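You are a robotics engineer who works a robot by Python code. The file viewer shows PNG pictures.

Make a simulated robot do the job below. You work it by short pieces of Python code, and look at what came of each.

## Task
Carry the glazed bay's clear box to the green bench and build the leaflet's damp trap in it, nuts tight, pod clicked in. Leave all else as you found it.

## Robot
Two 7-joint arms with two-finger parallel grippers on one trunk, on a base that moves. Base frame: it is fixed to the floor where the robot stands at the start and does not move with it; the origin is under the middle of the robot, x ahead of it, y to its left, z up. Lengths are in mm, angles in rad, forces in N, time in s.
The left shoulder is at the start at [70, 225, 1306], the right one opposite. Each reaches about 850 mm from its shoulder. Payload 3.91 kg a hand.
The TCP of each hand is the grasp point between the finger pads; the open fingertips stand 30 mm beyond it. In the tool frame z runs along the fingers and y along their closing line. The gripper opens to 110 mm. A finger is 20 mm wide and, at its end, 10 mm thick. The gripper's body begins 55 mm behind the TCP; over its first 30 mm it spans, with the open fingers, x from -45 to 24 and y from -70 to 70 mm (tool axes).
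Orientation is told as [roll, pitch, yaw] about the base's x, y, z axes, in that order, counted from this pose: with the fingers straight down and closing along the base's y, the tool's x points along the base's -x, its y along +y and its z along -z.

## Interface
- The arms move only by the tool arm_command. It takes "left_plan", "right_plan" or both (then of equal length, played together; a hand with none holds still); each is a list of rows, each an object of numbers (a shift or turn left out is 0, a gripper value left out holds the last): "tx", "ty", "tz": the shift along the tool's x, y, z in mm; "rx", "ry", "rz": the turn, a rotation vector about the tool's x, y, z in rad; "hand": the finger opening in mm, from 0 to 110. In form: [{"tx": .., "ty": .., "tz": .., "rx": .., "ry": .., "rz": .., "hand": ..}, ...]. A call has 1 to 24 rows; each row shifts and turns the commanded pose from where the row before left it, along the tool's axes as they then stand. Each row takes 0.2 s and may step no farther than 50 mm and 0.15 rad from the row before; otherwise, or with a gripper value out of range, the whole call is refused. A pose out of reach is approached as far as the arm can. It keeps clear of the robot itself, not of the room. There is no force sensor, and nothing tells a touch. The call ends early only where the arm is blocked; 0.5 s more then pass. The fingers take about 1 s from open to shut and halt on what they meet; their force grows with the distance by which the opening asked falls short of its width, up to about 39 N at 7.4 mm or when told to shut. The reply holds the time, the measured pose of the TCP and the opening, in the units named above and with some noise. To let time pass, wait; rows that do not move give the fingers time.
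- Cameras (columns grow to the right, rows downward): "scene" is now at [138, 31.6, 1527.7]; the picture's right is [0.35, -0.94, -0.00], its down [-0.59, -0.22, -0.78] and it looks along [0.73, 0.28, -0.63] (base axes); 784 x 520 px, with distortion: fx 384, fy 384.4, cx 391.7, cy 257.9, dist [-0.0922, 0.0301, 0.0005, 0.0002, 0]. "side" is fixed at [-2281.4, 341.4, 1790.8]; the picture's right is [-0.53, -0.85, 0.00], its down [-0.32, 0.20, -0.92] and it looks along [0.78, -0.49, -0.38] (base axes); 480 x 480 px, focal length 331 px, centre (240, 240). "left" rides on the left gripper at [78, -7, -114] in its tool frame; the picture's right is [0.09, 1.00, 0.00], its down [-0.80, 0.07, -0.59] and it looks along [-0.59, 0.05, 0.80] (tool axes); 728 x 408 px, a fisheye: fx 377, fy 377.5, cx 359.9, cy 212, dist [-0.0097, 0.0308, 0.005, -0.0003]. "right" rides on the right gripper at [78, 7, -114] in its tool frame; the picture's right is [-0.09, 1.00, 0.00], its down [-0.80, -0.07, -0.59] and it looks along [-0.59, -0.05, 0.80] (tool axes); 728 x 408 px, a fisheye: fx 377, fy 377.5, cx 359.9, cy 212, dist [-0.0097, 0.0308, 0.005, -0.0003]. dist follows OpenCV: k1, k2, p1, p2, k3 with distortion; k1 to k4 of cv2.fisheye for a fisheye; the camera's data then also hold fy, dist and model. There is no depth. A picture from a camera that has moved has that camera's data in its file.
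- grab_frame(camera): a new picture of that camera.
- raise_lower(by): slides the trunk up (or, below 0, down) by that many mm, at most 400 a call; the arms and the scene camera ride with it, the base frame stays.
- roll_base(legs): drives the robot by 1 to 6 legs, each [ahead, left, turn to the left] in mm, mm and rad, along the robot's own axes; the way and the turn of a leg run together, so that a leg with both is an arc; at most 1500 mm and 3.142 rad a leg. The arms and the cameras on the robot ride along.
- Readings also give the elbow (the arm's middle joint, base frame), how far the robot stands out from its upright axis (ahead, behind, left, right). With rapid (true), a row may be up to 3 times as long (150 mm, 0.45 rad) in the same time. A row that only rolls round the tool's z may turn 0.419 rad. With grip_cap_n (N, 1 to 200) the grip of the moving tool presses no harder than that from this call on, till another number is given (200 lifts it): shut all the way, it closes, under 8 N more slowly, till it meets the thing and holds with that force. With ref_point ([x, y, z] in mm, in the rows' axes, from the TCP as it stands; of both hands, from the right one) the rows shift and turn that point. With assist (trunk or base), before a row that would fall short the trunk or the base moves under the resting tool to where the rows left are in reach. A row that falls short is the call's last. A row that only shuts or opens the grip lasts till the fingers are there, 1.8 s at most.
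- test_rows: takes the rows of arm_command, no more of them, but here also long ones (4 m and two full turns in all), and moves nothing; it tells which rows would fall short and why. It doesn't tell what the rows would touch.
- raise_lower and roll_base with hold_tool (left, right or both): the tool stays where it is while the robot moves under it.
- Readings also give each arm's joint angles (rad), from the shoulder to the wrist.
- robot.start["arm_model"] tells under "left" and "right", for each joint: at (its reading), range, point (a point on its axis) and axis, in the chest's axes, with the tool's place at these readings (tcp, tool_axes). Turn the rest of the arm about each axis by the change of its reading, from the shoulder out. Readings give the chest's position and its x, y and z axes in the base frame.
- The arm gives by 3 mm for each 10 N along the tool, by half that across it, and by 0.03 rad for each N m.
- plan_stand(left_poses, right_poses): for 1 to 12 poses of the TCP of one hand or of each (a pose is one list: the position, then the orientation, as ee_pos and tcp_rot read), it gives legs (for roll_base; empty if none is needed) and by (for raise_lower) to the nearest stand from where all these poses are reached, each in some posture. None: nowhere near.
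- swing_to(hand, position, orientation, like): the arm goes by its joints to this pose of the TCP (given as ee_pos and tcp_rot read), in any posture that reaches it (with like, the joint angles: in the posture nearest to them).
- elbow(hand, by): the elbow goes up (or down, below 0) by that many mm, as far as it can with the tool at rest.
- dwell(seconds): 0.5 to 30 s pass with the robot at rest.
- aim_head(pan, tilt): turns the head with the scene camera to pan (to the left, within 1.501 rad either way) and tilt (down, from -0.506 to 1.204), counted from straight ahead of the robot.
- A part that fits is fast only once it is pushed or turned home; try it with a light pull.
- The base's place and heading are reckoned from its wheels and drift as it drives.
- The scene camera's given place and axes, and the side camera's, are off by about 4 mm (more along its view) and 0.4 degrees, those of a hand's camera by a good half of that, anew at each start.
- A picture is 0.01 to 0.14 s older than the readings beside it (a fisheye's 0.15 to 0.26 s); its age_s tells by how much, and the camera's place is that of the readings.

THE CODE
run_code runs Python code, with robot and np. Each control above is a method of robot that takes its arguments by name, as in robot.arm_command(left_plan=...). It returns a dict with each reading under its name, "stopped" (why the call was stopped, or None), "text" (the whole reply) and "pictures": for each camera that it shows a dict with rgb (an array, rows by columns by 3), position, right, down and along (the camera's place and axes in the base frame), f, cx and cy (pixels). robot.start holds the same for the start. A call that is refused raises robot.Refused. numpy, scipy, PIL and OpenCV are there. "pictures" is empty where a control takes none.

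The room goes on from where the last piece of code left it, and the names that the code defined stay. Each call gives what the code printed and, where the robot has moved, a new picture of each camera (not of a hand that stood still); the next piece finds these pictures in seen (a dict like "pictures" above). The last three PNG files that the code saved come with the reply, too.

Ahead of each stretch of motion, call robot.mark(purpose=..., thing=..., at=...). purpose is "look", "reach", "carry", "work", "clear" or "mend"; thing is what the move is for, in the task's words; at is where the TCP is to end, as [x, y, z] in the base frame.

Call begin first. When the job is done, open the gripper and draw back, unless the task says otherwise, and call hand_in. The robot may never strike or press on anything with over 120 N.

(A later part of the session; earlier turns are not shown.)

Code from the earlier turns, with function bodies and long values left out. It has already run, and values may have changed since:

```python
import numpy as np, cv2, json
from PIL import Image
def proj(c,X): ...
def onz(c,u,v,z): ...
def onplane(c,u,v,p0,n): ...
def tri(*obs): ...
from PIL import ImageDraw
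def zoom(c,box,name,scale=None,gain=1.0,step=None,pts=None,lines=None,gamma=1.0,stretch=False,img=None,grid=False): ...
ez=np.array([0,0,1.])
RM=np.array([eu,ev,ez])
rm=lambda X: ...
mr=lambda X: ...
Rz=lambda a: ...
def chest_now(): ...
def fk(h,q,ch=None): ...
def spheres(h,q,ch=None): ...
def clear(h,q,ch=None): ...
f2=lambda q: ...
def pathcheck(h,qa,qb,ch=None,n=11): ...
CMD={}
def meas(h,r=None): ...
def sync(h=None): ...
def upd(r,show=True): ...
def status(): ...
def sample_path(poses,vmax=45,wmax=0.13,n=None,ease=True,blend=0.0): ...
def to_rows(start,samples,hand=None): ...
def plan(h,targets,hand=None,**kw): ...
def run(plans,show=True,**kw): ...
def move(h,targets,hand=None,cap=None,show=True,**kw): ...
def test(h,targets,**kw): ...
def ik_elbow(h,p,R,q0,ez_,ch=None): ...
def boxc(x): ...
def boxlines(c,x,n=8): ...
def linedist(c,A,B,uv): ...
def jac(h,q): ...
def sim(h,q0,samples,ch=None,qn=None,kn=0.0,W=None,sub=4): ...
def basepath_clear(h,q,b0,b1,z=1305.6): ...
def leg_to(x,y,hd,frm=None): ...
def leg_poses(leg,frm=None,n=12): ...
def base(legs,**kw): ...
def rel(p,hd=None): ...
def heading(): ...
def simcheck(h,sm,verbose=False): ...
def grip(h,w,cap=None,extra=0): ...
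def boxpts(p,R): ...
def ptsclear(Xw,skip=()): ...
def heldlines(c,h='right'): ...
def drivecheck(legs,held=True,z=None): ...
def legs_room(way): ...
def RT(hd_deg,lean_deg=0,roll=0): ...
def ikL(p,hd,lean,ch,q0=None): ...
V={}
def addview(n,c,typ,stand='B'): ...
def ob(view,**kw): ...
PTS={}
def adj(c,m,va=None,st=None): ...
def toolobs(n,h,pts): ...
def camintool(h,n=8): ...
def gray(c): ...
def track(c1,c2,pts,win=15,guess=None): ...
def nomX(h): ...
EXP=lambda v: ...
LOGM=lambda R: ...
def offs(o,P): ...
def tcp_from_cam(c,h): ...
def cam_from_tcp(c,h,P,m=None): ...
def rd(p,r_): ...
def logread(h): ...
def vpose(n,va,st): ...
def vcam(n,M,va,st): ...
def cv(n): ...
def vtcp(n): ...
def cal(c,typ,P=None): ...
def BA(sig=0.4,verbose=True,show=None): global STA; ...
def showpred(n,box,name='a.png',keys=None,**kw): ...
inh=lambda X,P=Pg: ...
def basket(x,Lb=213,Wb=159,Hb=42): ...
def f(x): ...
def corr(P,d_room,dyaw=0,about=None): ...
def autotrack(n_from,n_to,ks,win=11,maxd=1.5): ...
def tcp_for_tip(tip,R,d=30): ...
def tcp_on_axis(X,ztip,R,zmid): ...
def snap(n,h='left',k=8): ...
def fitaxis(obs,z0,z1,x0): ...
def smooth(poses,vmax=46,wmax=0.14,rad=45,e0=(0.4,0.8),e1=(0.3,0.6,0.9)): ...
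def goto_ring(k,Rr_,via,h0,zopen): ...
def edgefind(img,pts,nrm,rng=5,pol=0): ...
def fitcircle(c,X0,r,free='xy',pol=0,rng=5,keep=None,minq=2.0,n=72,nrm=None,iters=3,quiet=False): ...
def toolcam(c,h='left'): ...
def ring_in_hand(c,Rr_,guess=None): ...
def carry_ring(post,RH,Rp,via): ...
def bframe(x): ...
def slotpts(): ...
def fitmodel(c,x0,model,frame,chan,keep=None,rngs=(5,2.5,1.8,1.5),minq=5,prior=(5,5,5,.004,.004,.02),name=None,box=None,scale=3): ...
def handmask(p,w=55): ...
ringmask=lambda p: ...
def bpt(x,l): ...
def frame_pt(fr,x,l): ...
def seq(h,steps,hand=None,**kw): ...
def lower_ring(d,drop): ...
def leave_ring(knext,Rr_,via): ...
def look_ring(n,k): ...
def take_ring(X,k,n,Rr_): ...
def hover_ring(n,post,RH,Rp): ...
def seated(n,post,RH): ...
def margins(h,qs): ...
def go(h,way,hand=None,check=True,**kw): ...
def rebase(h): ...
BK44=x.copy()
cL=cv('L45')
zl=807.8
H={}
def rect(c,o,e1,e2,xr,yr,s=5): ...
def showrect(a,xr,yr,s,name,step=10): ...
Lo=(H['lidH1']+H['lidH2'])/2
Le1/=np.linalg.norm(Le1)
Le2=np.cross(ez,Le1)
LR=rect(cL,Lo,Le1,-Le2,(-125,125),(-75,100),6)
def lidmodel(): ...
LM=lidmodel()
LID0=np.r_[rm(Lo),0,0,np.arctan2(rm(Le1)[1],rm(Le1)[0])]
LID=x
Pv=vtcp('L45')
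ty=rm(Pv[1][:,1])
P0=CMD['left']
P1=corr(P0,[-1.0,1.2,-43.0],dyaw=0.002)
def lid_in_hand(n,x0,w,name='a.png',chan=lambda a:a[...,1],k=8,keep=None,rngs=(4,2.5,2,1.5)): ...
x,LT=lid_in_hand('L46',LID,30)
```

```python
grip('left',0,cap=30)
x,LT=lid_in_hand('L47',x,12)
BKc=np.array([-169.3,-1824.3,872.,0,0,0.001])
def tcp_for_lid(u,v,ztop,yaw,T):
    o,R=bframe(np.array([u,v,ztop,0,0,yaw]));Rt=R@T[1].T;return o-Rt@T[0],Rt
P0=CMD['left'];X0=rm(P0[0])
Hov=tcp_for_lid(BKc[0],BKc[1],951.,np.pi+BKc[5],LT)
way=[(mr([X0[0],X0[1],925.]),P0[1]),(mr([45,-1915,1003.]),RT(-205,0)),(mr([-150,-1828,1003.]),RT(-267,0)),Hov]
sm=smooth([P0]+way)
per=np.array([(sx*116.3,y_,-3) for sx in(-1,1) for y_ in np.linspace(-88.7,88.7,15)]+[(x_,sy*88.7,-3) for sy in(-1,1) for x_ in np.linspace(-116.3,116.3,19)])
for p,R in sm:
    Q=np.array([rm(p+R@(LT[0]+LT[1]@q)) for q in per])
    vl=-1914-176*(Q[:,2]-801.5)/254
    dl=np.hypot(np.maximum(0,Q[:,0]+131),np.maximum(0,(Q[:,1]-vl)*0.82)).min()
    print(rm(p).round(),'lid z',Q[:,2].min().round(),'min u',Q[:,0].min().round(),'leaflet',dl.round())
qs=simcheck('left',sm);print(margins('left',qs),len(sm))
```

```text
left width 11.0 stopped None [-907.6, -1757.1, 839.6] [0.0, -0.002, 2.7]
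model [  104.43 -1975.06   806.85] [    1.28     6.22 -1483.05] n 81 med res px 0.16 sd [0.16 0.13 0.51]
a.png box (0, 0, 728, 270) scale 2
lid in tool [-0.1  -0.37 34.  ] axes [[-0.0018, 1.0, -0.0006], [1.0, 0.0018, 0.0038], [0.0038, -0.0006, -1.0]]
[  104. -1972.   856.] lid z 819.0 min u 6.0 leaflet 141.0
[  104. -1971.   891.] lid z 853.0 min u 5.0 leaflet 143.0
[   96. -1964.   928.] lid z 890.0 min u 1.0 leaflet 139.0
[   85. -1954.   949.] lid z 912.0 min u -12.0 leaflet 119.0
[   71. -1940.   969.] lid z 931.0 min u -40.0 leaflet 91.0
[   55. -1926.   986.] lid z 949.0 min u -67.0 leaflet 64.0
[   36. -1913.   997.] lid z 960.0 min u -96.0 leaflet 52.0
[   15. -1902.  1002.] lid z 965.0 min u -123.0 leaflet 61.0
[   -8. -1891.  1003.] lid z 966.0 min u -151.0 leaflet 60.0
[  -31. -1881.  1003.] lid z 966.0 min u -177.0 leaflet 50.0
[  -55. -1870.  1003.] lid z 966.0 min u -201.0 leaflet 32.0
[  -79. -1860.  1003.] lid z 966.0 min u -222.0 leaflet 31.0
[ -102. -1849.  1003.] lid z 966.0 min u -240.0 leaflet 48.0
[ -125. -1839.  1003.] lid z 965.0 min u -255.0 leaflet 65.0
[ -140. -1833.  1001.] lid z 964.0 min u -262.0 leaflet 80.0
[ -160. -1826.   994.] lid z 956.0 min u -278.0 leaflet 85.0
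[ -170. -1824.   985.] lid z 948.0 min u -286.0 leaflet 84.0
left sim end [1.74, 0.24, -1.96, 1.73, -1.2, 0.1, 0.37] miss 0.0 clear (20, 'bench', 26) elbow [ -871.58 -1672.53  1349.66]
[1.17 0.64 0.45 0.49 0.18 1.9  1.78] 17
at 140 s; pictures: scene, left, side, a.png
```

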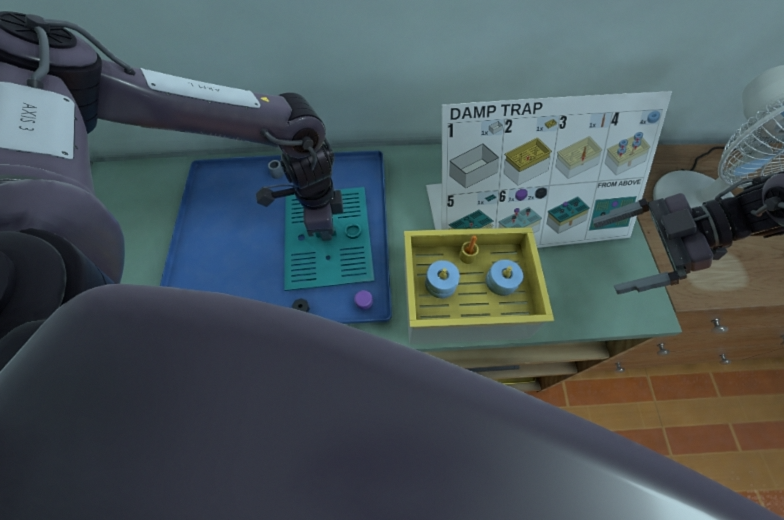

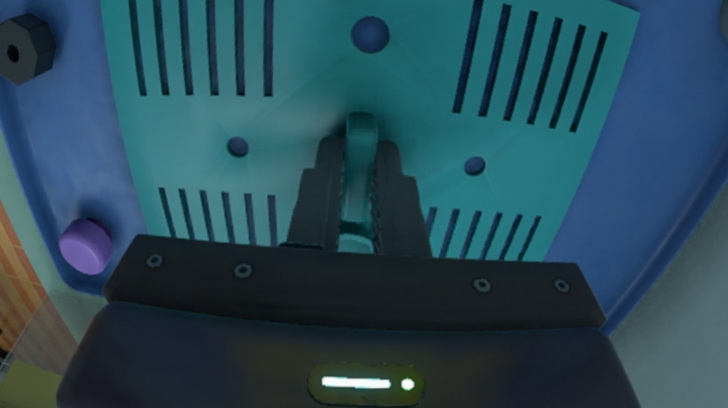

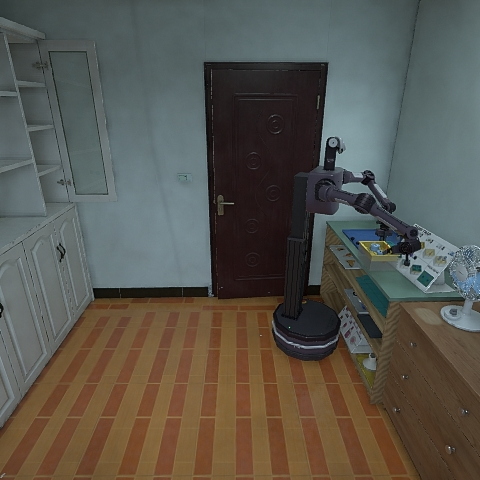

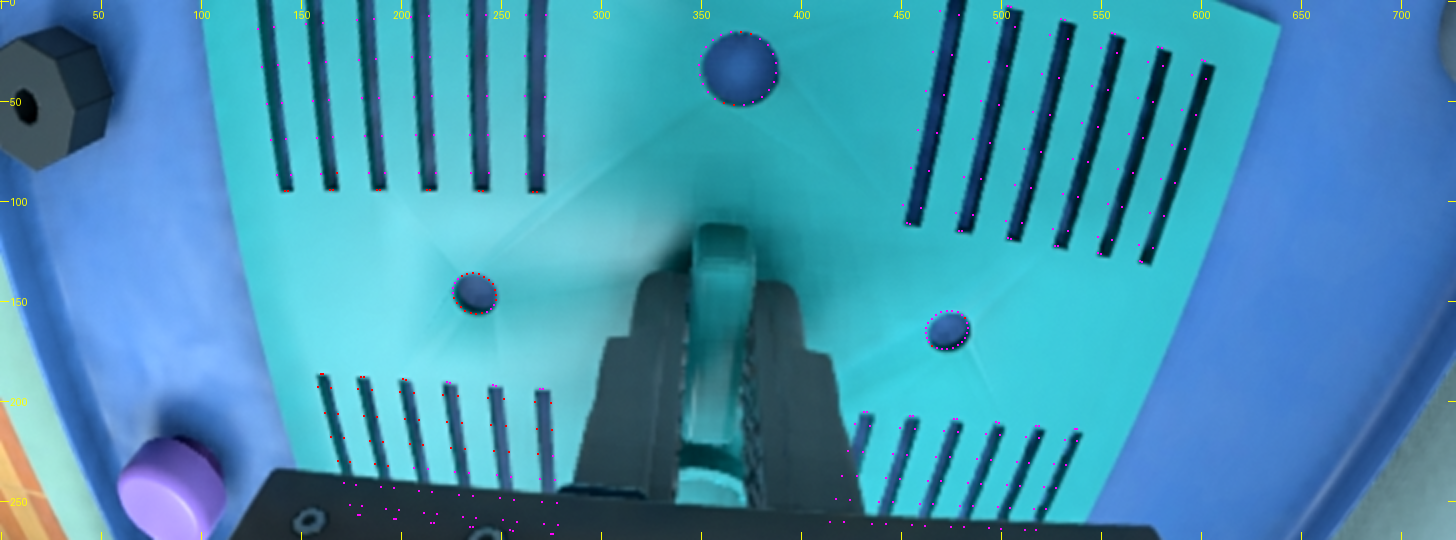

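```python
def x_from_T(n,T):
    Pv=vtcp(n);o=Pv[0]+Pv[1]@T[0];R=Pv[1]@T[1];return np.r_[rm(o),LOGM(R@RM)]
def lid_in_hand(n,T,w,name='a.png',chan=lambda a:a[...,1],k=8,keep=None,rngs=(4,2.5,2,1.5)):
    if k: snap(n,k=k)
    I_=(np.zeros(3),np.eye(3));ct=toolcam(V[n][0])
    fr=lambda y:(T[0]+y[:3],EXP(y[3:])@T[1])
    y=fitmodel(ct,np.zeros(6),LM,fr,chan,keep=keep or (lambda p:handmask(p,w)&(p[:,1]>3)),rngs=rngs,name=name,scale=2,prior=(5,5,5,.02,.02,.03))
    T2=fr(y);print('lid in tool',T2[0],'axes',np.round(T2[1],4).tolist());return T2
LT=lid_in_hand('L47',LT,12,k=0)
Hov=tcp_for_lid(BKc[0],BKc[1],952.,np.pi+BKc[5],LT)
way=[(mr([X0[0],X0[1],925.]),P0[1]),(mr([35,-1895,1003.]),RT(-205,0)),(mr([-150,-1826,1003.]),RT(-267,0)),Hov]
sm=smooth([P0]+way);qs=simcheck('left',sm);print(margins('left',qs),len(sm))
```

```text
model [ 0.09  0.34 -0.79] [-1.89  3.57  2.96] n 324 med res px 0.25 sd [0.03 0.03 0.05]
a.png box (0, 0, 728, 270) scale 2
lid in tool [-0.01 -0.03 33.22] axes [[-0.0047, 1.0, -0.0042], [1.0, 0.0047, 0.0019], [0.0019, -0.0042, -1.0]]
left sim end [1.74, 0.24, -1.96, 1.73, -1.2, 0.11, 0.37] miss 0.0 clear (20, 'bench', 26) elbow [ -871.51 -1672.57  1349.81]
[1.17 0.65 0.45 0.45 0.17 1.9  1.78] 17
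at 140 s; pictures: a.png
```

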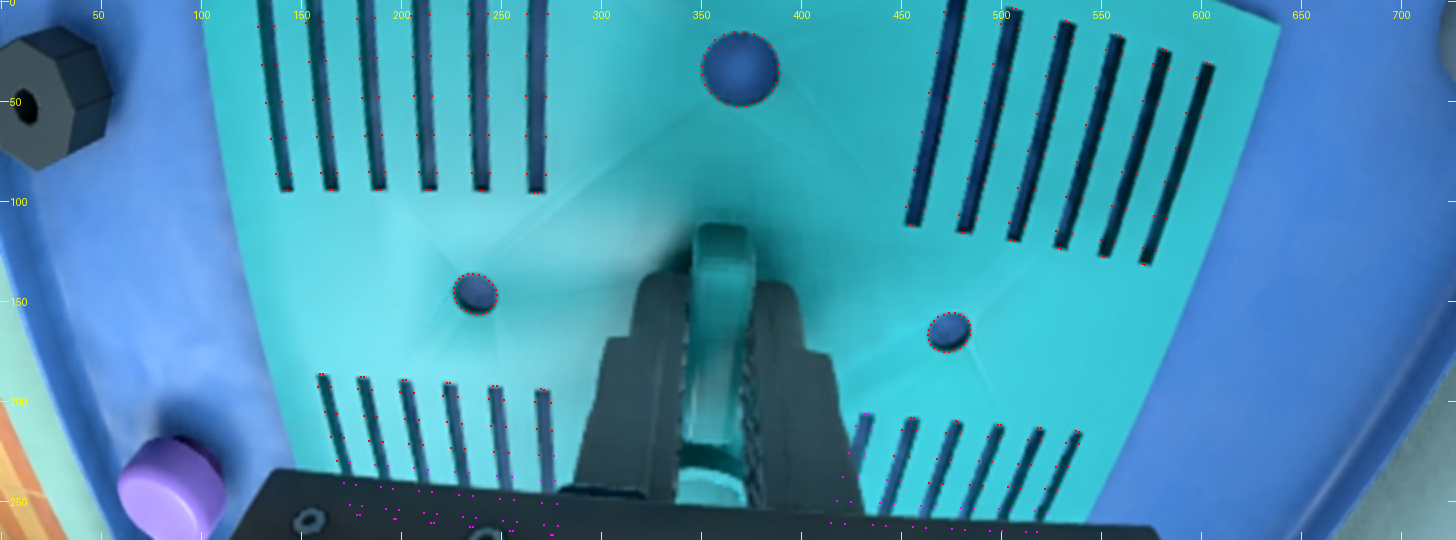

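```python
robot.mark(purpose="carry",thing="teal lid",at=tcp_for_lid(BKc[0],BKc[1],916.,np.pi+BKc[5],LT)[0].tolist())
go('left',way)
LT2=lid_in_hand('L48',LT,12,chan=lambda a:a[...,1]-a[...,0])
cr=snap('R48','right',k=8);cs=snap('S48','scene',k=10)
zoom(cr,(200,60,520,260),'b.png',stretch=True,grid=True)
zoom(cs,(390,200,570,340),'c.png',stretch=True,grid=True)
```

```text
left sim end [1.74, 0.24, -1.96, 1.73, -1.2, 0.11, 0.37] miss 0.0 clear (20, 'bench', 26) elbow [ -871.51 -1672.57  1349.81]
margins [1.17 0.65 0.45 0.45 0.17 1.9  1.78]
left err [-0.04 -1.02  0.28] [-0.002, -0.002, -0.003]
["left joints allow a turn about the tool's z of: [3.665, -2.618]"]
t 144.2 stopped None base [-722.7, -1242.6, -2.558] chest [-726.8, -1242.4, 1307.4] head [0.421, 1.08]
  left [-1068.4, -1489.6, 985.5] [-0.001, -0.003, 1.044] w 11.0 q [1.76, 0.24, -1.96, 1.75, -1.19, 0.11, 0.39] elbow [-873.4, -1670.7, 1356.2]
  right [-1262.5, -1371.5, 983.4] [-0.003, -0.96, -0.525] w 110.2 q [1.63, 0.63, -2.27, 1.13, -0.66, 1.25, 0.36] elbow [-1202.5, -1089.8, 1308.8]
model [-0.02  0.08  0.18] [-0.1   1.69 -1.02] n 259 med res px 0.26 sd [0.04 0.03 0.05]
a.png box (0, 0, 728, 270) scale 2
lid in tool [-0.03  0.05 33.39] axes [[-0.0037, 1.0, -0.0059], [1.0, 0.0037, 0.0018], [0.0018, -0.0058, -1.0]]
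b.png box (200, 60, 520, 260) scale 4
c.png box (390, 200, 570, 340) scale 7
at 144 s; pictures: scene, left, side, a.png, b.png, c.png
```

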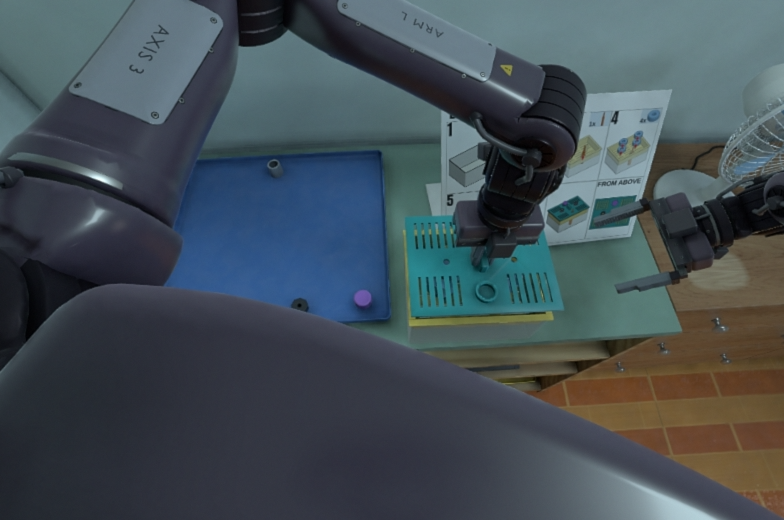

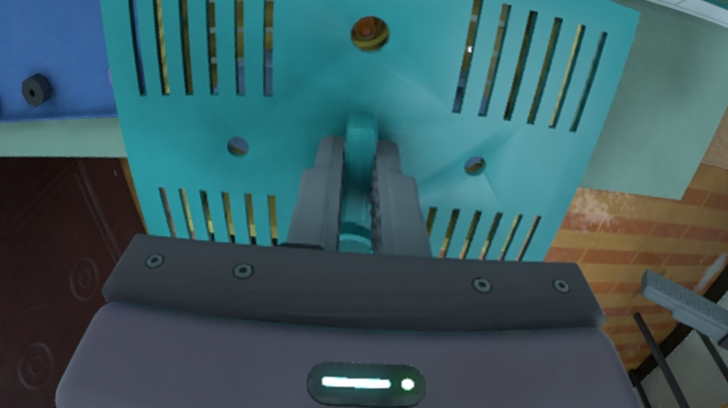

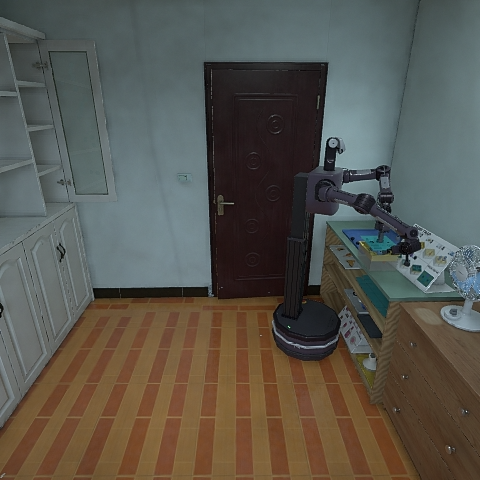

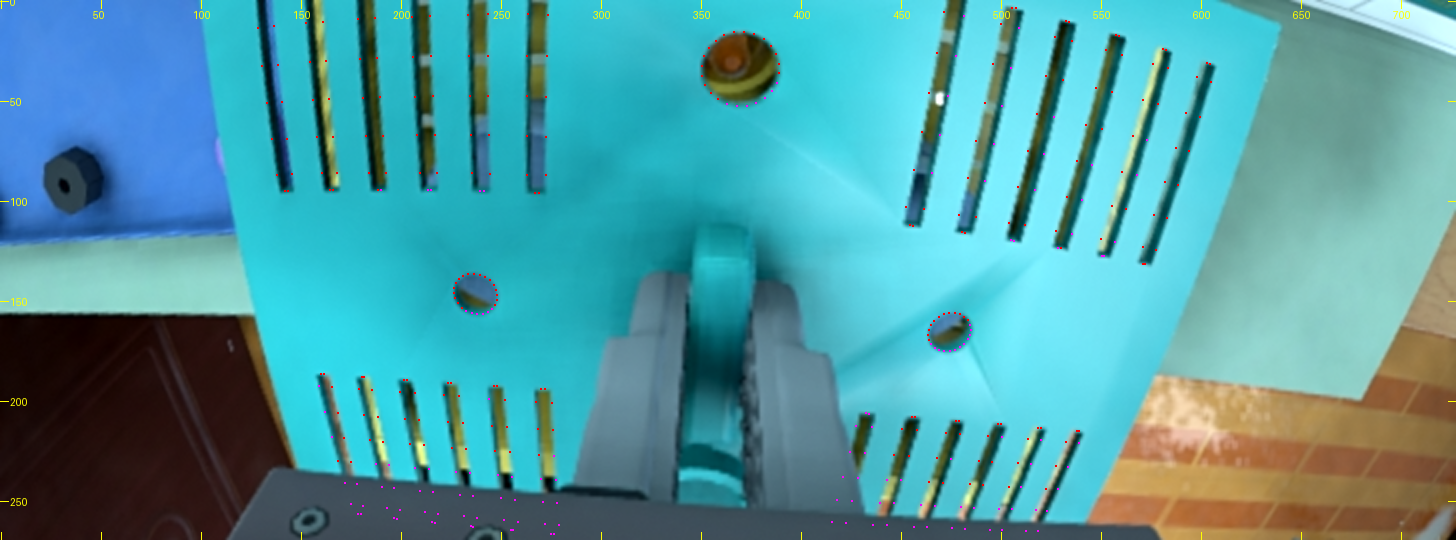

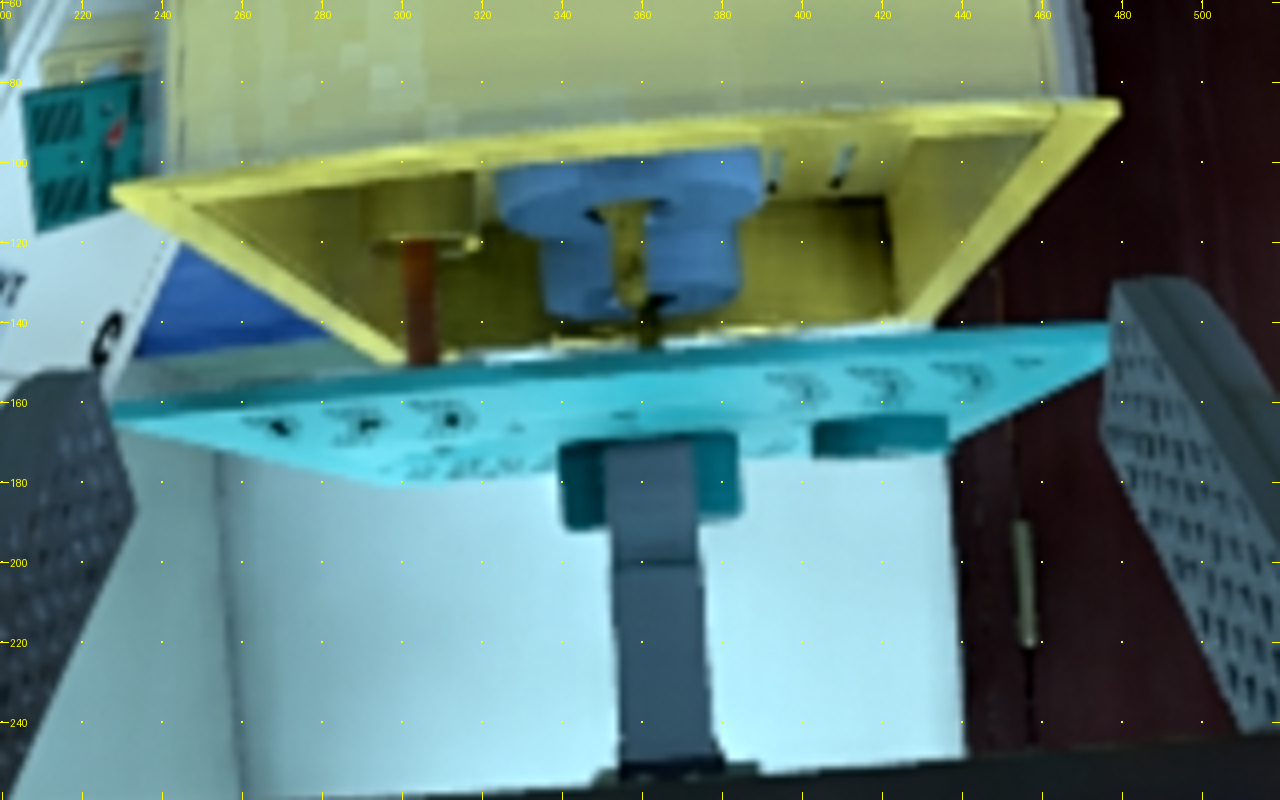

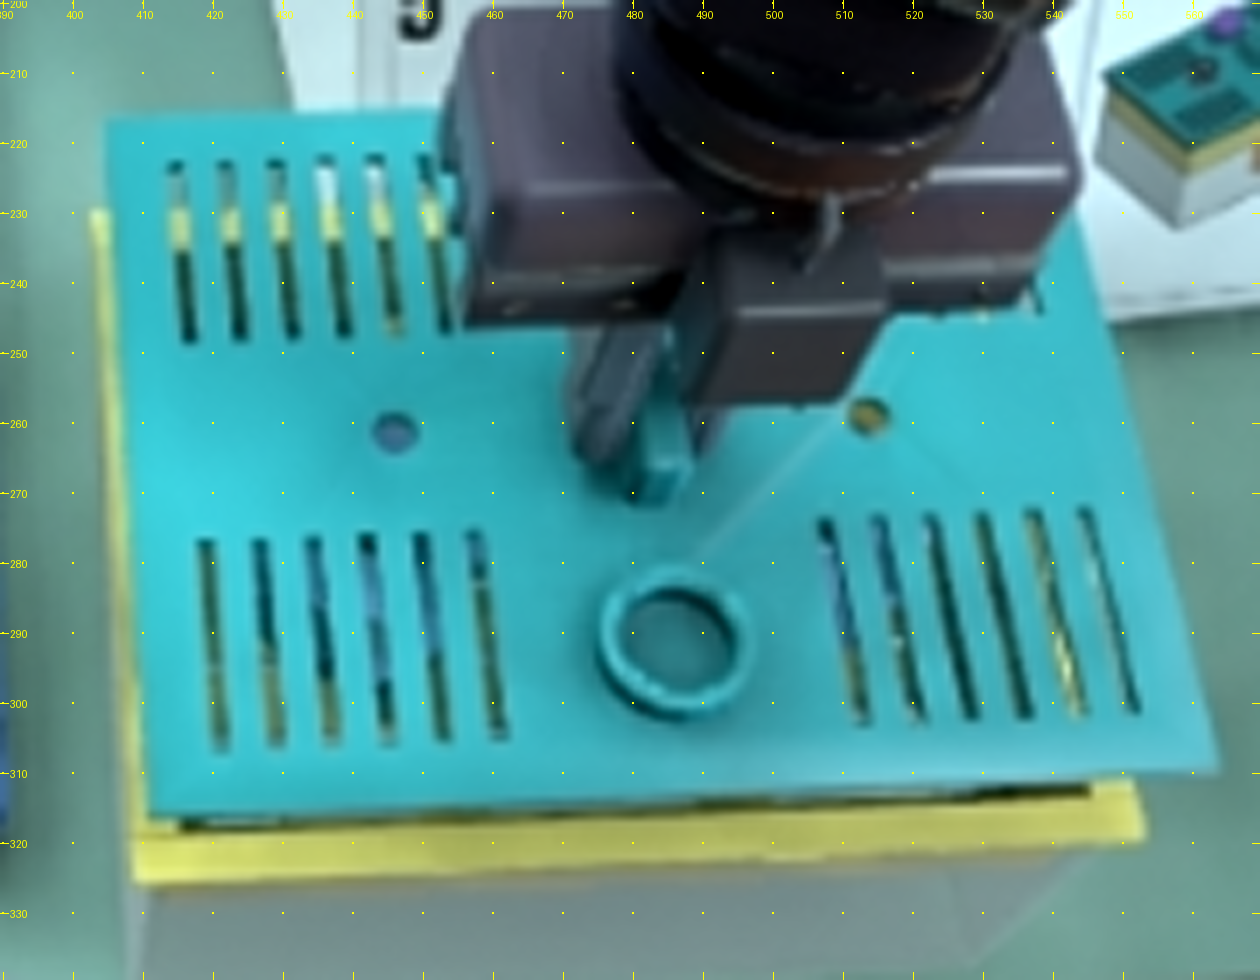

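```python
def rectmodel(hx,hy,z,sides='lrfb',n=25):
    P=[];T=[];N=[]
    for s_ in sides:
        for t in np.linspace(-.93,.93,n):
            if s_ in 'lr': sg=1 if s_=='l' else -1;P.append((sg*hx,t*hy,z));T.append((0,1,0));N.append((sg,0,0))
            else: sg=1 if s_=='f' else -1;P.append((t*hx,sg*hy,z));T.append((1,0,0));N.append((0,sg,0))
    return tuple(np.array(q,float) for q in(P,T,N))
def cat(*ms): return tuple(np.concatenate([m[i] for m in ms]) for i in range(3))
cS=cv('S48');cR=cv('R48');cL=cv('L48')
xl=x_from_T('L48',LT2);print('lid by hand reading',xl[:3],xl[3:])
def lidframe(y): return mr(y[:3]),EXP(y[3:6])@RM.T@Rz(np.pi)
Pv=vtcp('L48');xl=np.r_[rm(Pv[0]+Pv[1]@LT2[0]),LOGM(Pv[1]@LT2[1]@Rz(np.pi).T@RM)];print(xl[:3],xl[3:]*1000)
gm=lambda p:~((p[:,0]>449)&(p[:,0]<548)&(p[:,1]<250))&~((p[:,0]>468)&(p[:,0]<520)&(p[:,1]<272))
LO=rectmodel(116.3,88.7,0)
yl=fitmodel(cS,xl,cat(LM,(LO[0],LO[1],-LO[2])),lidframe,lambda a:a[...,1]-a[...,0],keep=gm,rngs=(3,2,1.5,1.2),prior=(5,5,.3,.002,.002,.02),name='a.png',box=(390,200,570,340),scale=7)
FO=rectmodel(116.3,89.15,41,'lf');FO=(FO[0],FO[1],-FO[2])
yb=fitmodel(cS,BKc,FO,bframe,lambda a:a[...,0]-a[...,2]*.7,rngs=(3,2,1.5,1.2),prior=(5,5,.3,.001,.001,.02),name='b.png',box=(390,200,570,340),scale=7)
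print('lid - basket (scene)',yl[:2]-yb[:2],(yl[5]-yb[5])*1000)
zoom(V['L48'][0],(345,10,395,60),'c.png',stretch=True,scale=16,grid=True)
```

```text
lid by hand reading [ -169.57 -1824.57   953.25] [ 0.   -0.   -3.14]
[ -169.57 -1824.57   953.25] [-2.56 -1.77  2.69]
model [ -170.13 -1825.96   953.25] [ 0.41 -1.71  4.07] n 369 med res px 0.26 sd [0.09 0.15 0.24]
a.png box (390, 200, 570, 340) scale 7
model [ -167.36 -1824.47   872.  ] [-0.01 -0.03  2.32] n 50 med res px 0.09 sd [0.16 0.19 0.3 ]
b.png box (390, 200, 570, 340) scale 7
lid - basket (scene) [-2.77 -1.49] 1.7465373417053187
c.png box (345, 10, 395, 60) scale 16
at 144 s; pictures: a.png, b.png, c.png
```

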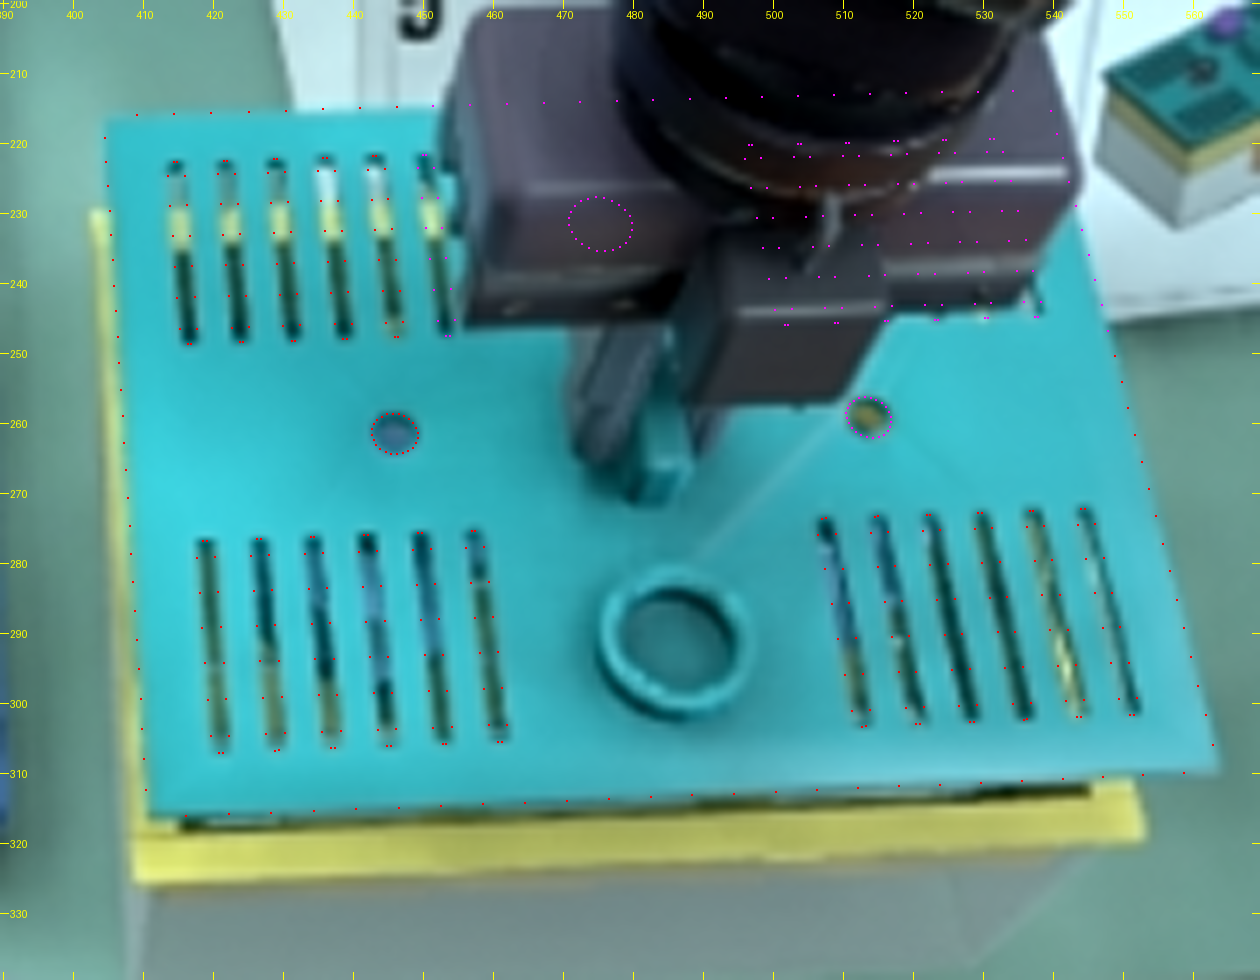

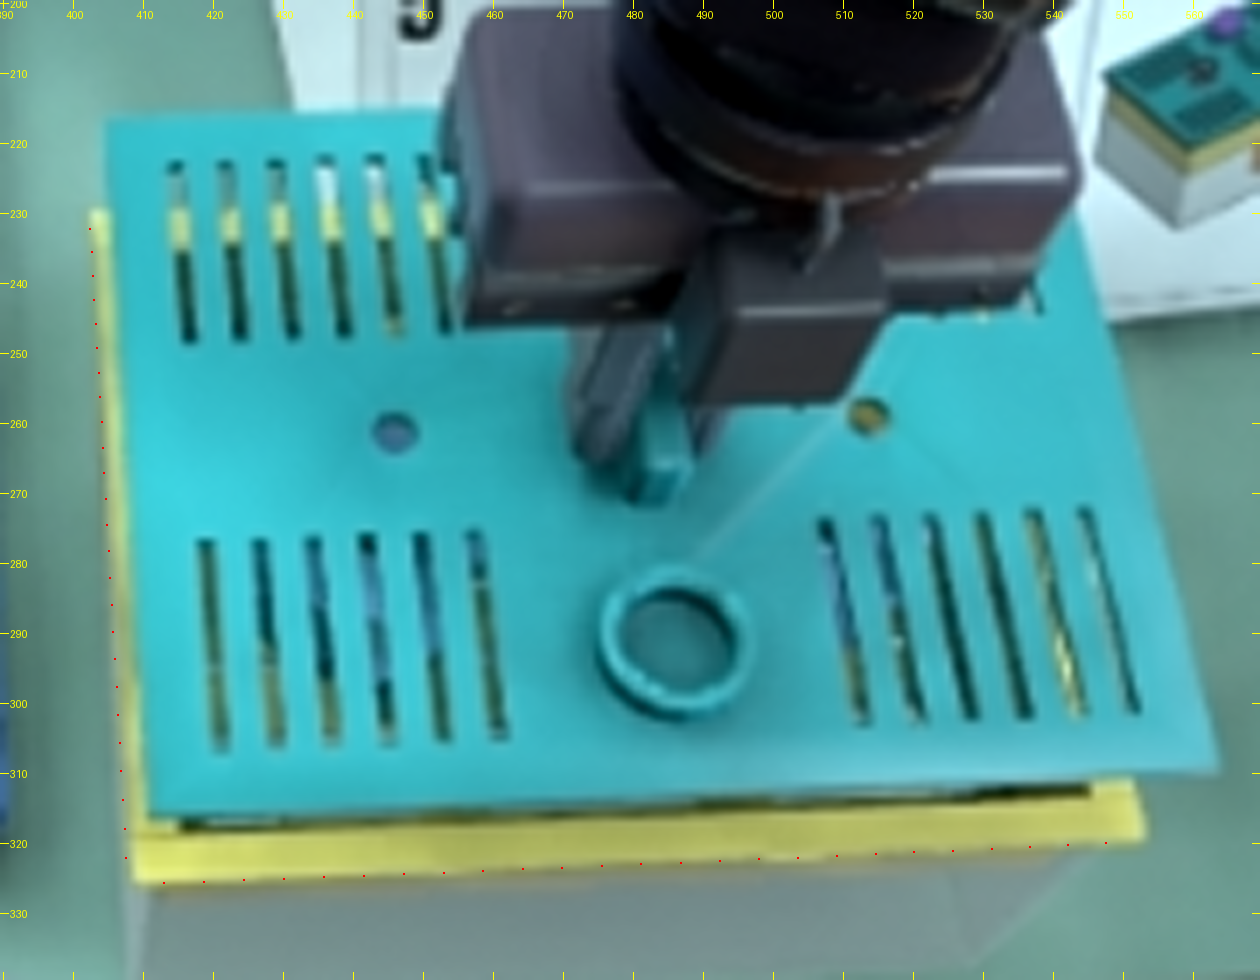

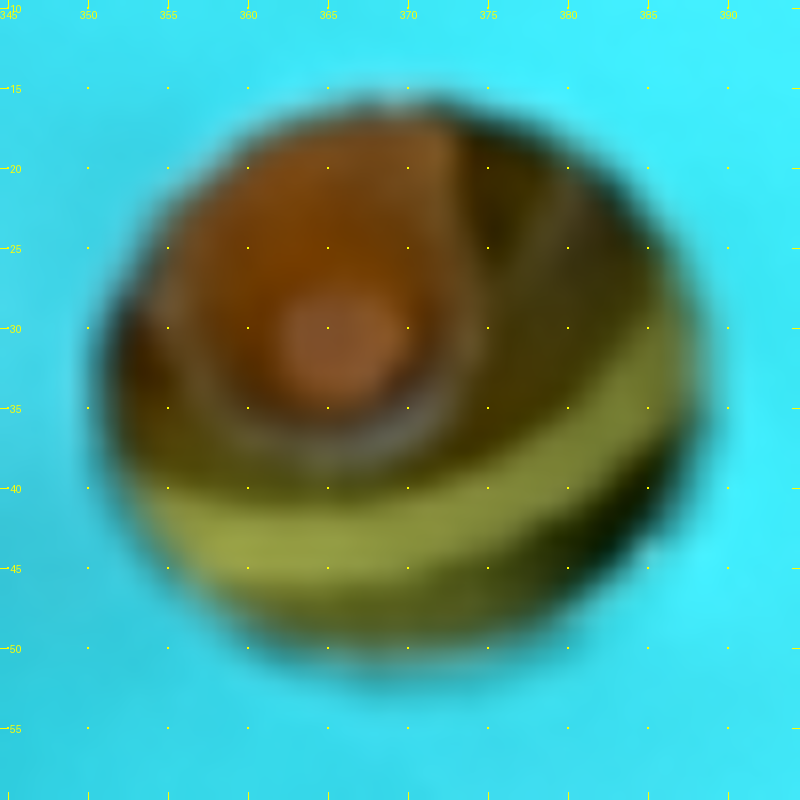

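```python
st44=onz(cv('L44'),346.4,214.6,BK44[2]+69.5);print('stem L44',rm(st44),'rel basket',bframe(BK44)[1].T@(st44-bframe(BK44)[0]))
Xs,e=tri((cv('L44'),346.4,214.6),(cv('R44'),305.8,161.2));print(rm(Xs),e)
tb,r_=fitcircle(cv('L44'),bpt(BK44,(0,-54,30)),16,'xyr',pol=-1,rng=2.5);print('tube rel',bframe(BK44)[1].T@(tb-bframe(BK44)[0]))
tb2,r2=fitcircle(cv('L44'),bpt(BK44,(0,-54,30)),13,'xyr',pol=1,rng=2.5);print('tube inner rel',bframe(BK44)[1].T@(tb2-bframe(BK44)[0]))
o,R=lidframe(xl);Rr=R@Rz(np.pi).T
for z in(941,943):
    s_=onz(cL,365.6,31.0,z);print('stem rel lid',Rr.T@(s_-o))
for (u,v) in[(356,43.2),(365,43.7),(375,41.2),(382,36.5),(386,31.5)]:
    s_=Rr.T@(onz(cL,u,v,902.)-o);print('rim',s_)
from scipy.optimize import least_squares
Q=np.array([Rr.T@(onz(cL,u,v,902.)-o) for (u,v) in[(356,43.2),(365,43.7),(375,41.2),(382,36.5),(386,31.5)]])[:,:2]
print(least_squares(lambda c_:np.linalg.norm(Q-c_,axis=1)-(r_+r2)/2,[0,-54]).x)
# side view
ml=rectmodel(116.3,88.7,0,'lb');print(proj(cR,[frame_pt(lidframe,xl,q) for q in[(116.3,88.7,0),(116.3,-88.7,0),(116.3,88.7,-3),(-116.3,88.7,0)]]))
print(proj(cR,[bpt(BKc,q) for q in[(-116.3,-89.15,41),(-116.3,89.15,41),(116.3,-89.15,41)]]))
zoom(V['R48'][0],(215,95,265,175),'a.png',stretch=True,scale=12,grid=True,pts=np.r_[proj(cR,[frame_pt(lidframe,xl,q) for q in[(116.3,88.7,0),(116.3,88.7,-3)]]),proj(cR,[bpt(BKc,(-116.3,-89.15,41))])])
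```

```text
stem L44 [ -169.86 -1878.7    942.81] rel basket [ -0.13 -54.04  69.61]
[ -169.89 -1878.55   942.59] [0.26 0.26]
circle [ -169.88 -1878.64   903.2 ] r 15.12 n 66 med res 0.08 px [348.51 174.95]
tube rel [ -0.14 -54.05  30.  ]
circle [ -169.95 -1878.59   903.2 ] r 12.12 n 67 med res 0.12 px [348.4  174.95]
tube inner rel [ -0.21 -54.    30.  ]
stem rel lid [  1.45 -52.99 -12.33]
stem rel lid [  1.51 -53.32 -10.33]
rim [  4.64 -39.51 -51.32]
rim [ -0.08 -39.68 -51.3 ]
rim [ -5.14 -41.57 -51.29]
rim [ -8.49 -44.52 -51.29]
rim [-10.25 -47.46 -51.29]
[  2.21 -53.01]
[[227.19 164.54]
 [484.32 144.1 ]
 [227.   160.3 ]
 [296.59 181.73]]
[[225.64 109.22]
 [478.91  87.84]
 [294.44 150.76]]
a.png box (215, 95, 265, 175) scale 12
at 144 s; pictures: a.png
```

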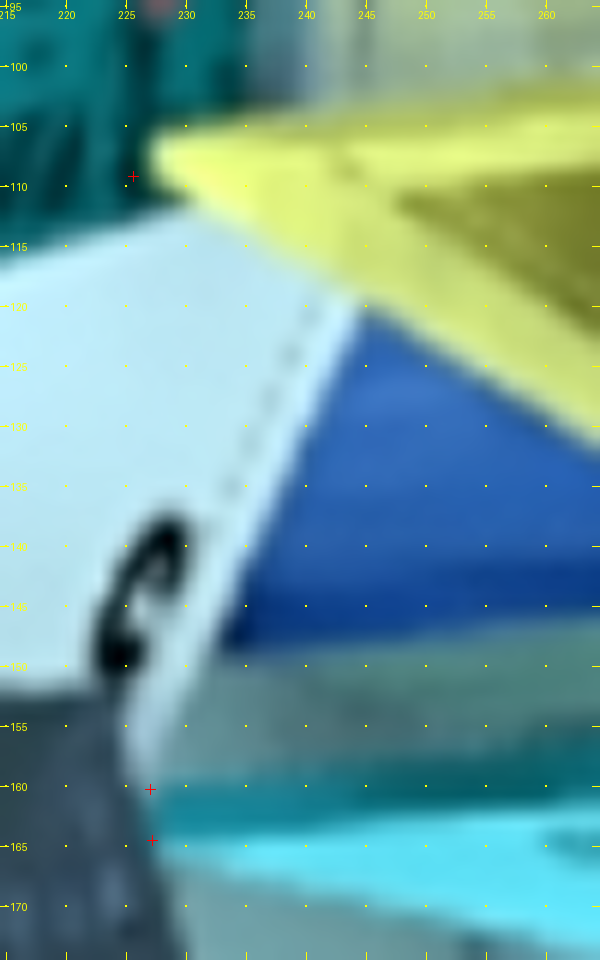

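```python
P0=CMD['left'];P1=corr(P0,[1.9,1.1,-5],dyaw=-0.0017);P2=corr(P0,[1.9,1.1,-17],dyaw=-0.0017)
seq('left',[(P1,1),(P2,2)])
LT3=lid_in_hand('L49',LT2,12,chan=lambda a:a[...,1]-a[...,0],name=None)
cr=snap('R49','right',k=6);cs=snap('S49','scene',k=10)
def lid_vs_basket(nL,nS,T):
    Pv=vtcp(nL);xl=np.r_[rm(Pv[0]+Pv[1]@T[0]),LOGM(Pv[1]@T[1]@Rz(np.pi).T@RM)];print('lid by hand',xl[:3],xl[3:]*1000)
    cS=cv(nS)
    yl=fitmodel(cS,xl,cat(LM,(LO[0],LO[1],-LO[2])),lidframe,lambda a:a[...,1]-a[...,0],keep=gm,rngs=(3,2,1.5,1.2),prior=(5,5,.3,.002,.002,.02))
    yb=fitmodel(cS,BKc,FO,bframe,lambda a:a[...,0]-a[...,2]*.7,rngs=(3,2,1.5,1.2),prior=(5,5,.3,.001,.001,.02))
    print('lid - basket (scene)',yl[:2]-yb[:2],(yl[5]-yb[5])*1000);return xl
xl=lid_vs_basket('L49','S49',LT3)
cL=cv('L49');o,R=lidframe(xl)
def triple(n,name='a.png'):
    a=V[n][0]['rgb'];t=[a[127:167,217:257],a[13:53,349:389],a[146:186,454:494]]
    im=np.concatenate([cv2.resize(q.astype(np.float32),None,fx=12,fy=12,interpolation=cv2.INTER_CUBIC) for q in t],1)
    Image.fromarray(np.clip(im*1.6,0,255).astype(np.uint8)).save(name)
triple('L49')
print(proj(cL,[o+R@np.array(q) for q in[(-54.8,0,-6),(0,54,4),(54.8,0,-6)]]))
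zoom(cr,(200,60,520,260),'b.png',stretch=True,grid=True)
```

```text
left err [ 0.76 -2.01 -0.82] [-0.002, -0.002, -0.001]
["left joints allow a turn about the tool's z of: [3.665, -2.618]"]
t 145.2 stopped None base [-722.7, -1242.6, -2.558] chest [-726.9, -1242.4, 1307.4] head [0.421, 1.08]
  left [-1065.4, -1490.6, 967.4] [-0.001, -0.003, 1.044] w 11.0 q [1.72, 0.24, -1.99, 1.74, -1.17, 0.08, 0.38] elbow [-867.4, -1674.1, 1345.5]
  right [-1262.5, -1371.6, 983.3] [-0.003, -0.96, -0.525] w 110.2 q [1.63, 0.63, -2.27, 1.13, -0.66, 1.25, 0.36] elbow [-1202.5, -1089.8, 1308.8]
model [ 0.    0.05 -0.01] [ 0.85 -0.34 -0.25] n 280 med res px 0.28 sd [0.04 0.04 0.06]
lid in tool [-0.03  0.1  33.38] axes [[-0.0035, 1.0, -0.0055], [1.0, 0.0035, 0.0027], [0.0027, -0.0055, -1.0]]
lid by hand [ -166.1  -1824.08   935.9 ] [-0.7  -2.64  1.59]
model [ -166.67 -1824.88   935.29] [ 3.24 -3.21  4.75] n 385 med res px 0.26 sd [0.11 0.2  0.39]
model [ -168.67 -1824.17   872.  ] [0.   0.   2.47] n 19 med res px 0.29 sd [0.68 0.27 0.3 ]
lid - basket (scene) [ 2.   -0.71] 2.2809517548917326
[[241.09 141.08]
 [370.43  35.67]
 [471.45 159.56]]
b.png box (200, 60, 520, 260) scale 4
at 145 s; pictures: scene, left, side, a.png, b.png
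```

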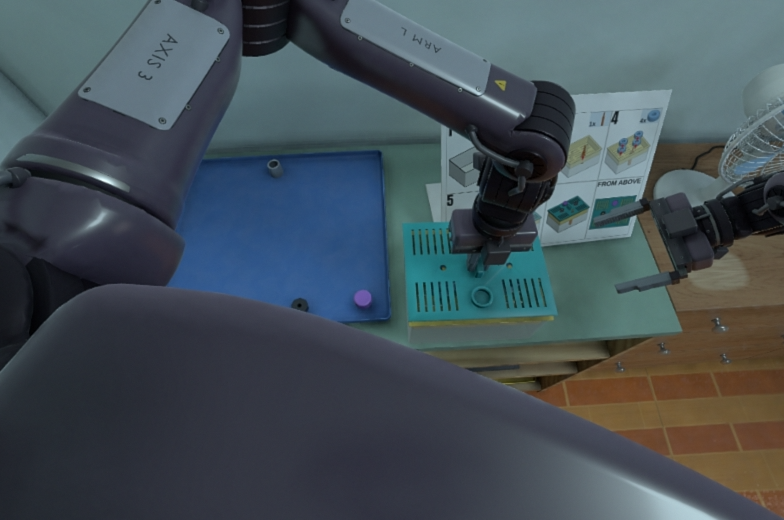

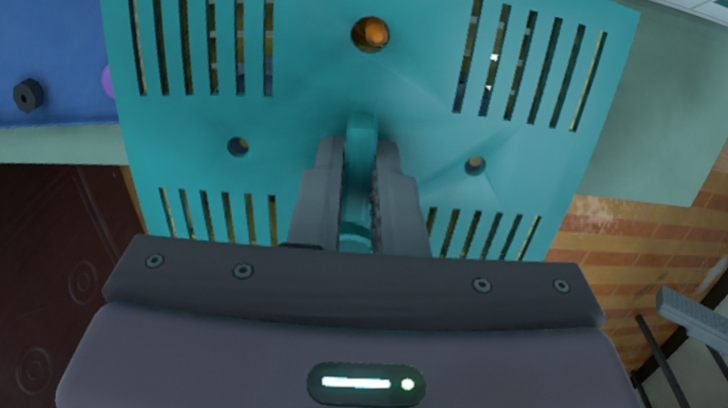

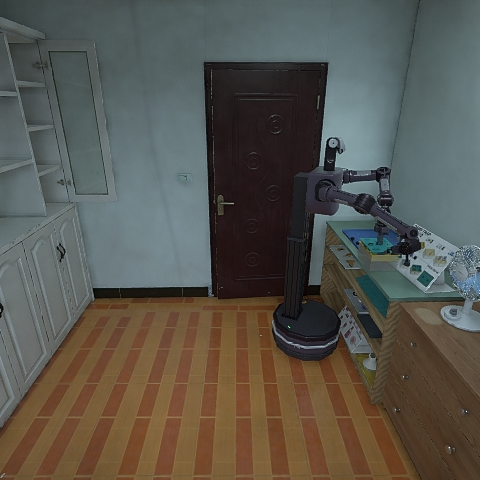

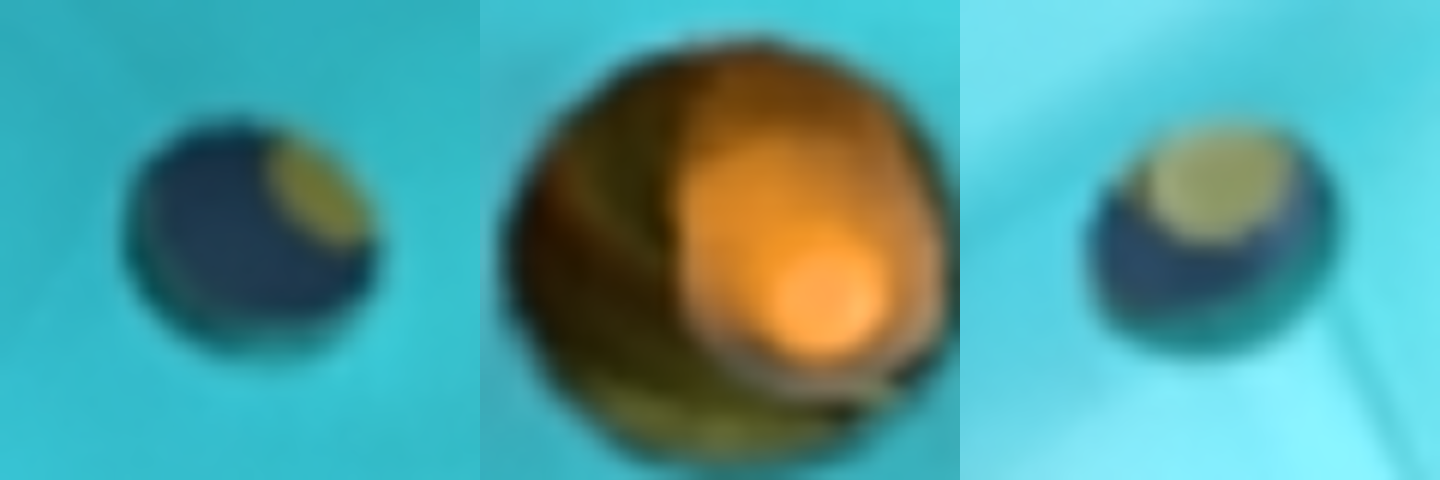

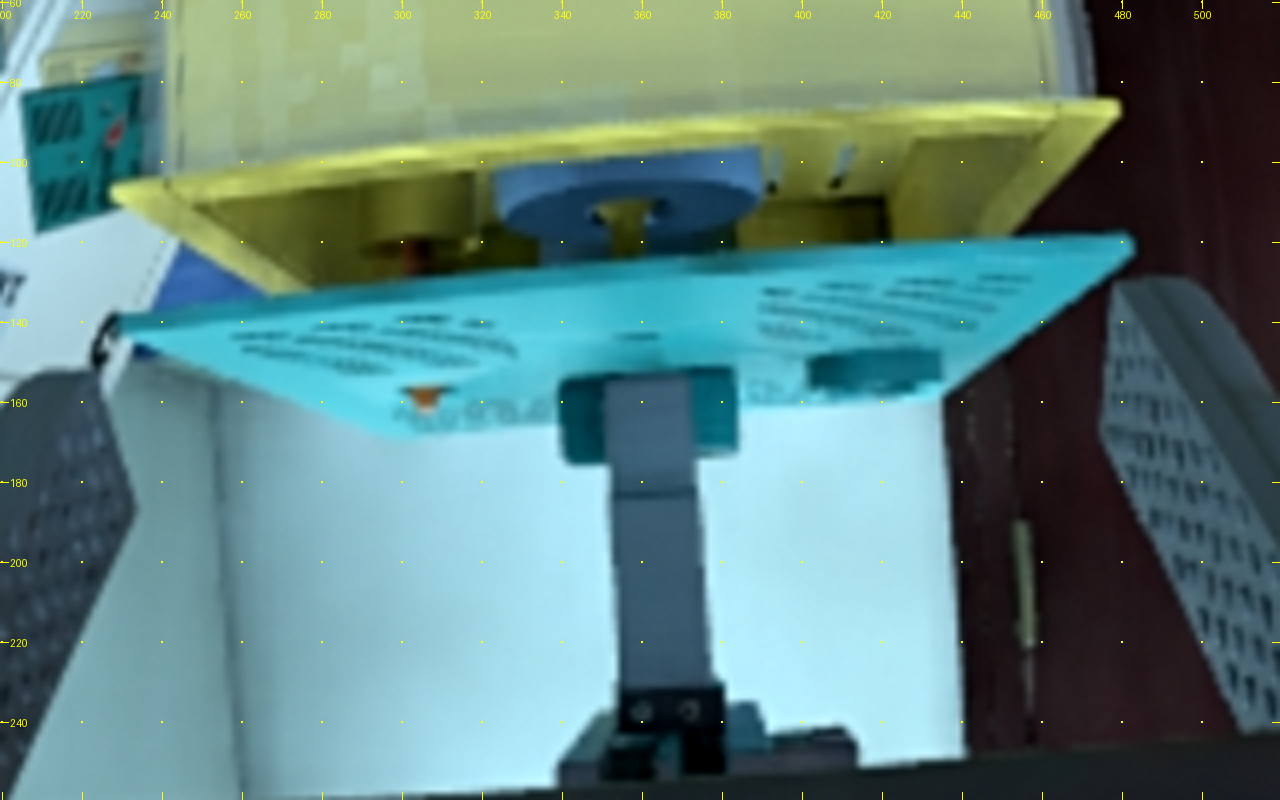

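```python
Rr=R@Rz(np.pi).T
for dz in(-4,-5,-6,-7):
    a=[Rr.T@(onplane(cL,u,v,o+Rr@np.array([0,0,d]),Rr[:,2])-o) for (u,v,d) in[(244.7,141.5,dz),(475.0,160.7,dz),(377.5,37.5,dz+11)]]
    print(dz,[f2(q[:2]) for q in a],np.linalg.norm(a[0]-a[1]))
```

```text
-4 [[52.42, -0.89], [-55.94, -0.64], [-2.53, -54.09]] 108.35849281001423
-5 [[52.72, -0.38], [-56.35, -0.12], [-2.6, -53.91]] 109.06894187777758
-6 [[53.03, 0.14], [-56.75, 0.39], [-2.66, -53.74]] 109.77939094554135
-7 [[53.33, 0.65], [-57.16, 0.91], [-2.72, -53.56]] 110.48984001330493
at 145 s; pictures: none, as the robot has not moved
```

```python
P0=CMD['left'];P1=corr(P0,[-2.1,0.2,-1],dyaw=-0.001);P2=corr(P0,[-2.1,0.2,-8],dyaw=-0.001);P3=corr(P0,[-2.1,0.2,-20.5],dyaw=-0.001)
seq('left',[(P1,1),(P2,2),(P3,2)])
LT4=lid_in_hand('L50',LT3,12,chan=lambda a:a[...,1]-a[...,0],name=None)
cr=snap('R50','right',k=6)
triple('L50')
zoom(cr,(200,60,520,200),'b.png',stretch=True,grid=True)
```

```text
left err [ 0.08 -1.34  1.78] [-0.004, -0.001, 0.0]
["left joints allow a turn about the tool's z of: [3.665, -2.793]"]
t 146.7 stopped None base [-722.7, -1242.6, -2.558] chest [-727.0, -1241.7, 1305.5] head [0.421, 1.08]
  left [-1067.8, -1488.7, 949.5] [-0.001, -0.001, 1.044] w 11.0 q [1.7, 0.22, -2.03, 1.71, -1.13, 0.06, 0.38] elbow [-874.6, -1668.4, 1337.3]
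  right [-1262.4, -1371.5, 983.6] [-0.005, -0.96, -0.525] w 110.2 q [1.64, 0.63, -2.27, 1.13, -0.67, 1.25, 0.36] elbow [-1202.5, -1089.8, 1308.8]
model [ 0.05 -0.16 -0.04] [-2.27  0.24  0.23] n 292 med res px 0.3 sd [0.04 0.03 0.05]
lid in tool [ 0.02 -0.06 33.34] axes [[-0.0037, 1.0, -0.0058], [1.0, 0.0037, 0.0004], [0.0004, -0.0058, -1.0]]
b.png box (200, 60, 520, 200) scale 4
at 147 s; pictures: scene, left, side, a.png, b.png
```

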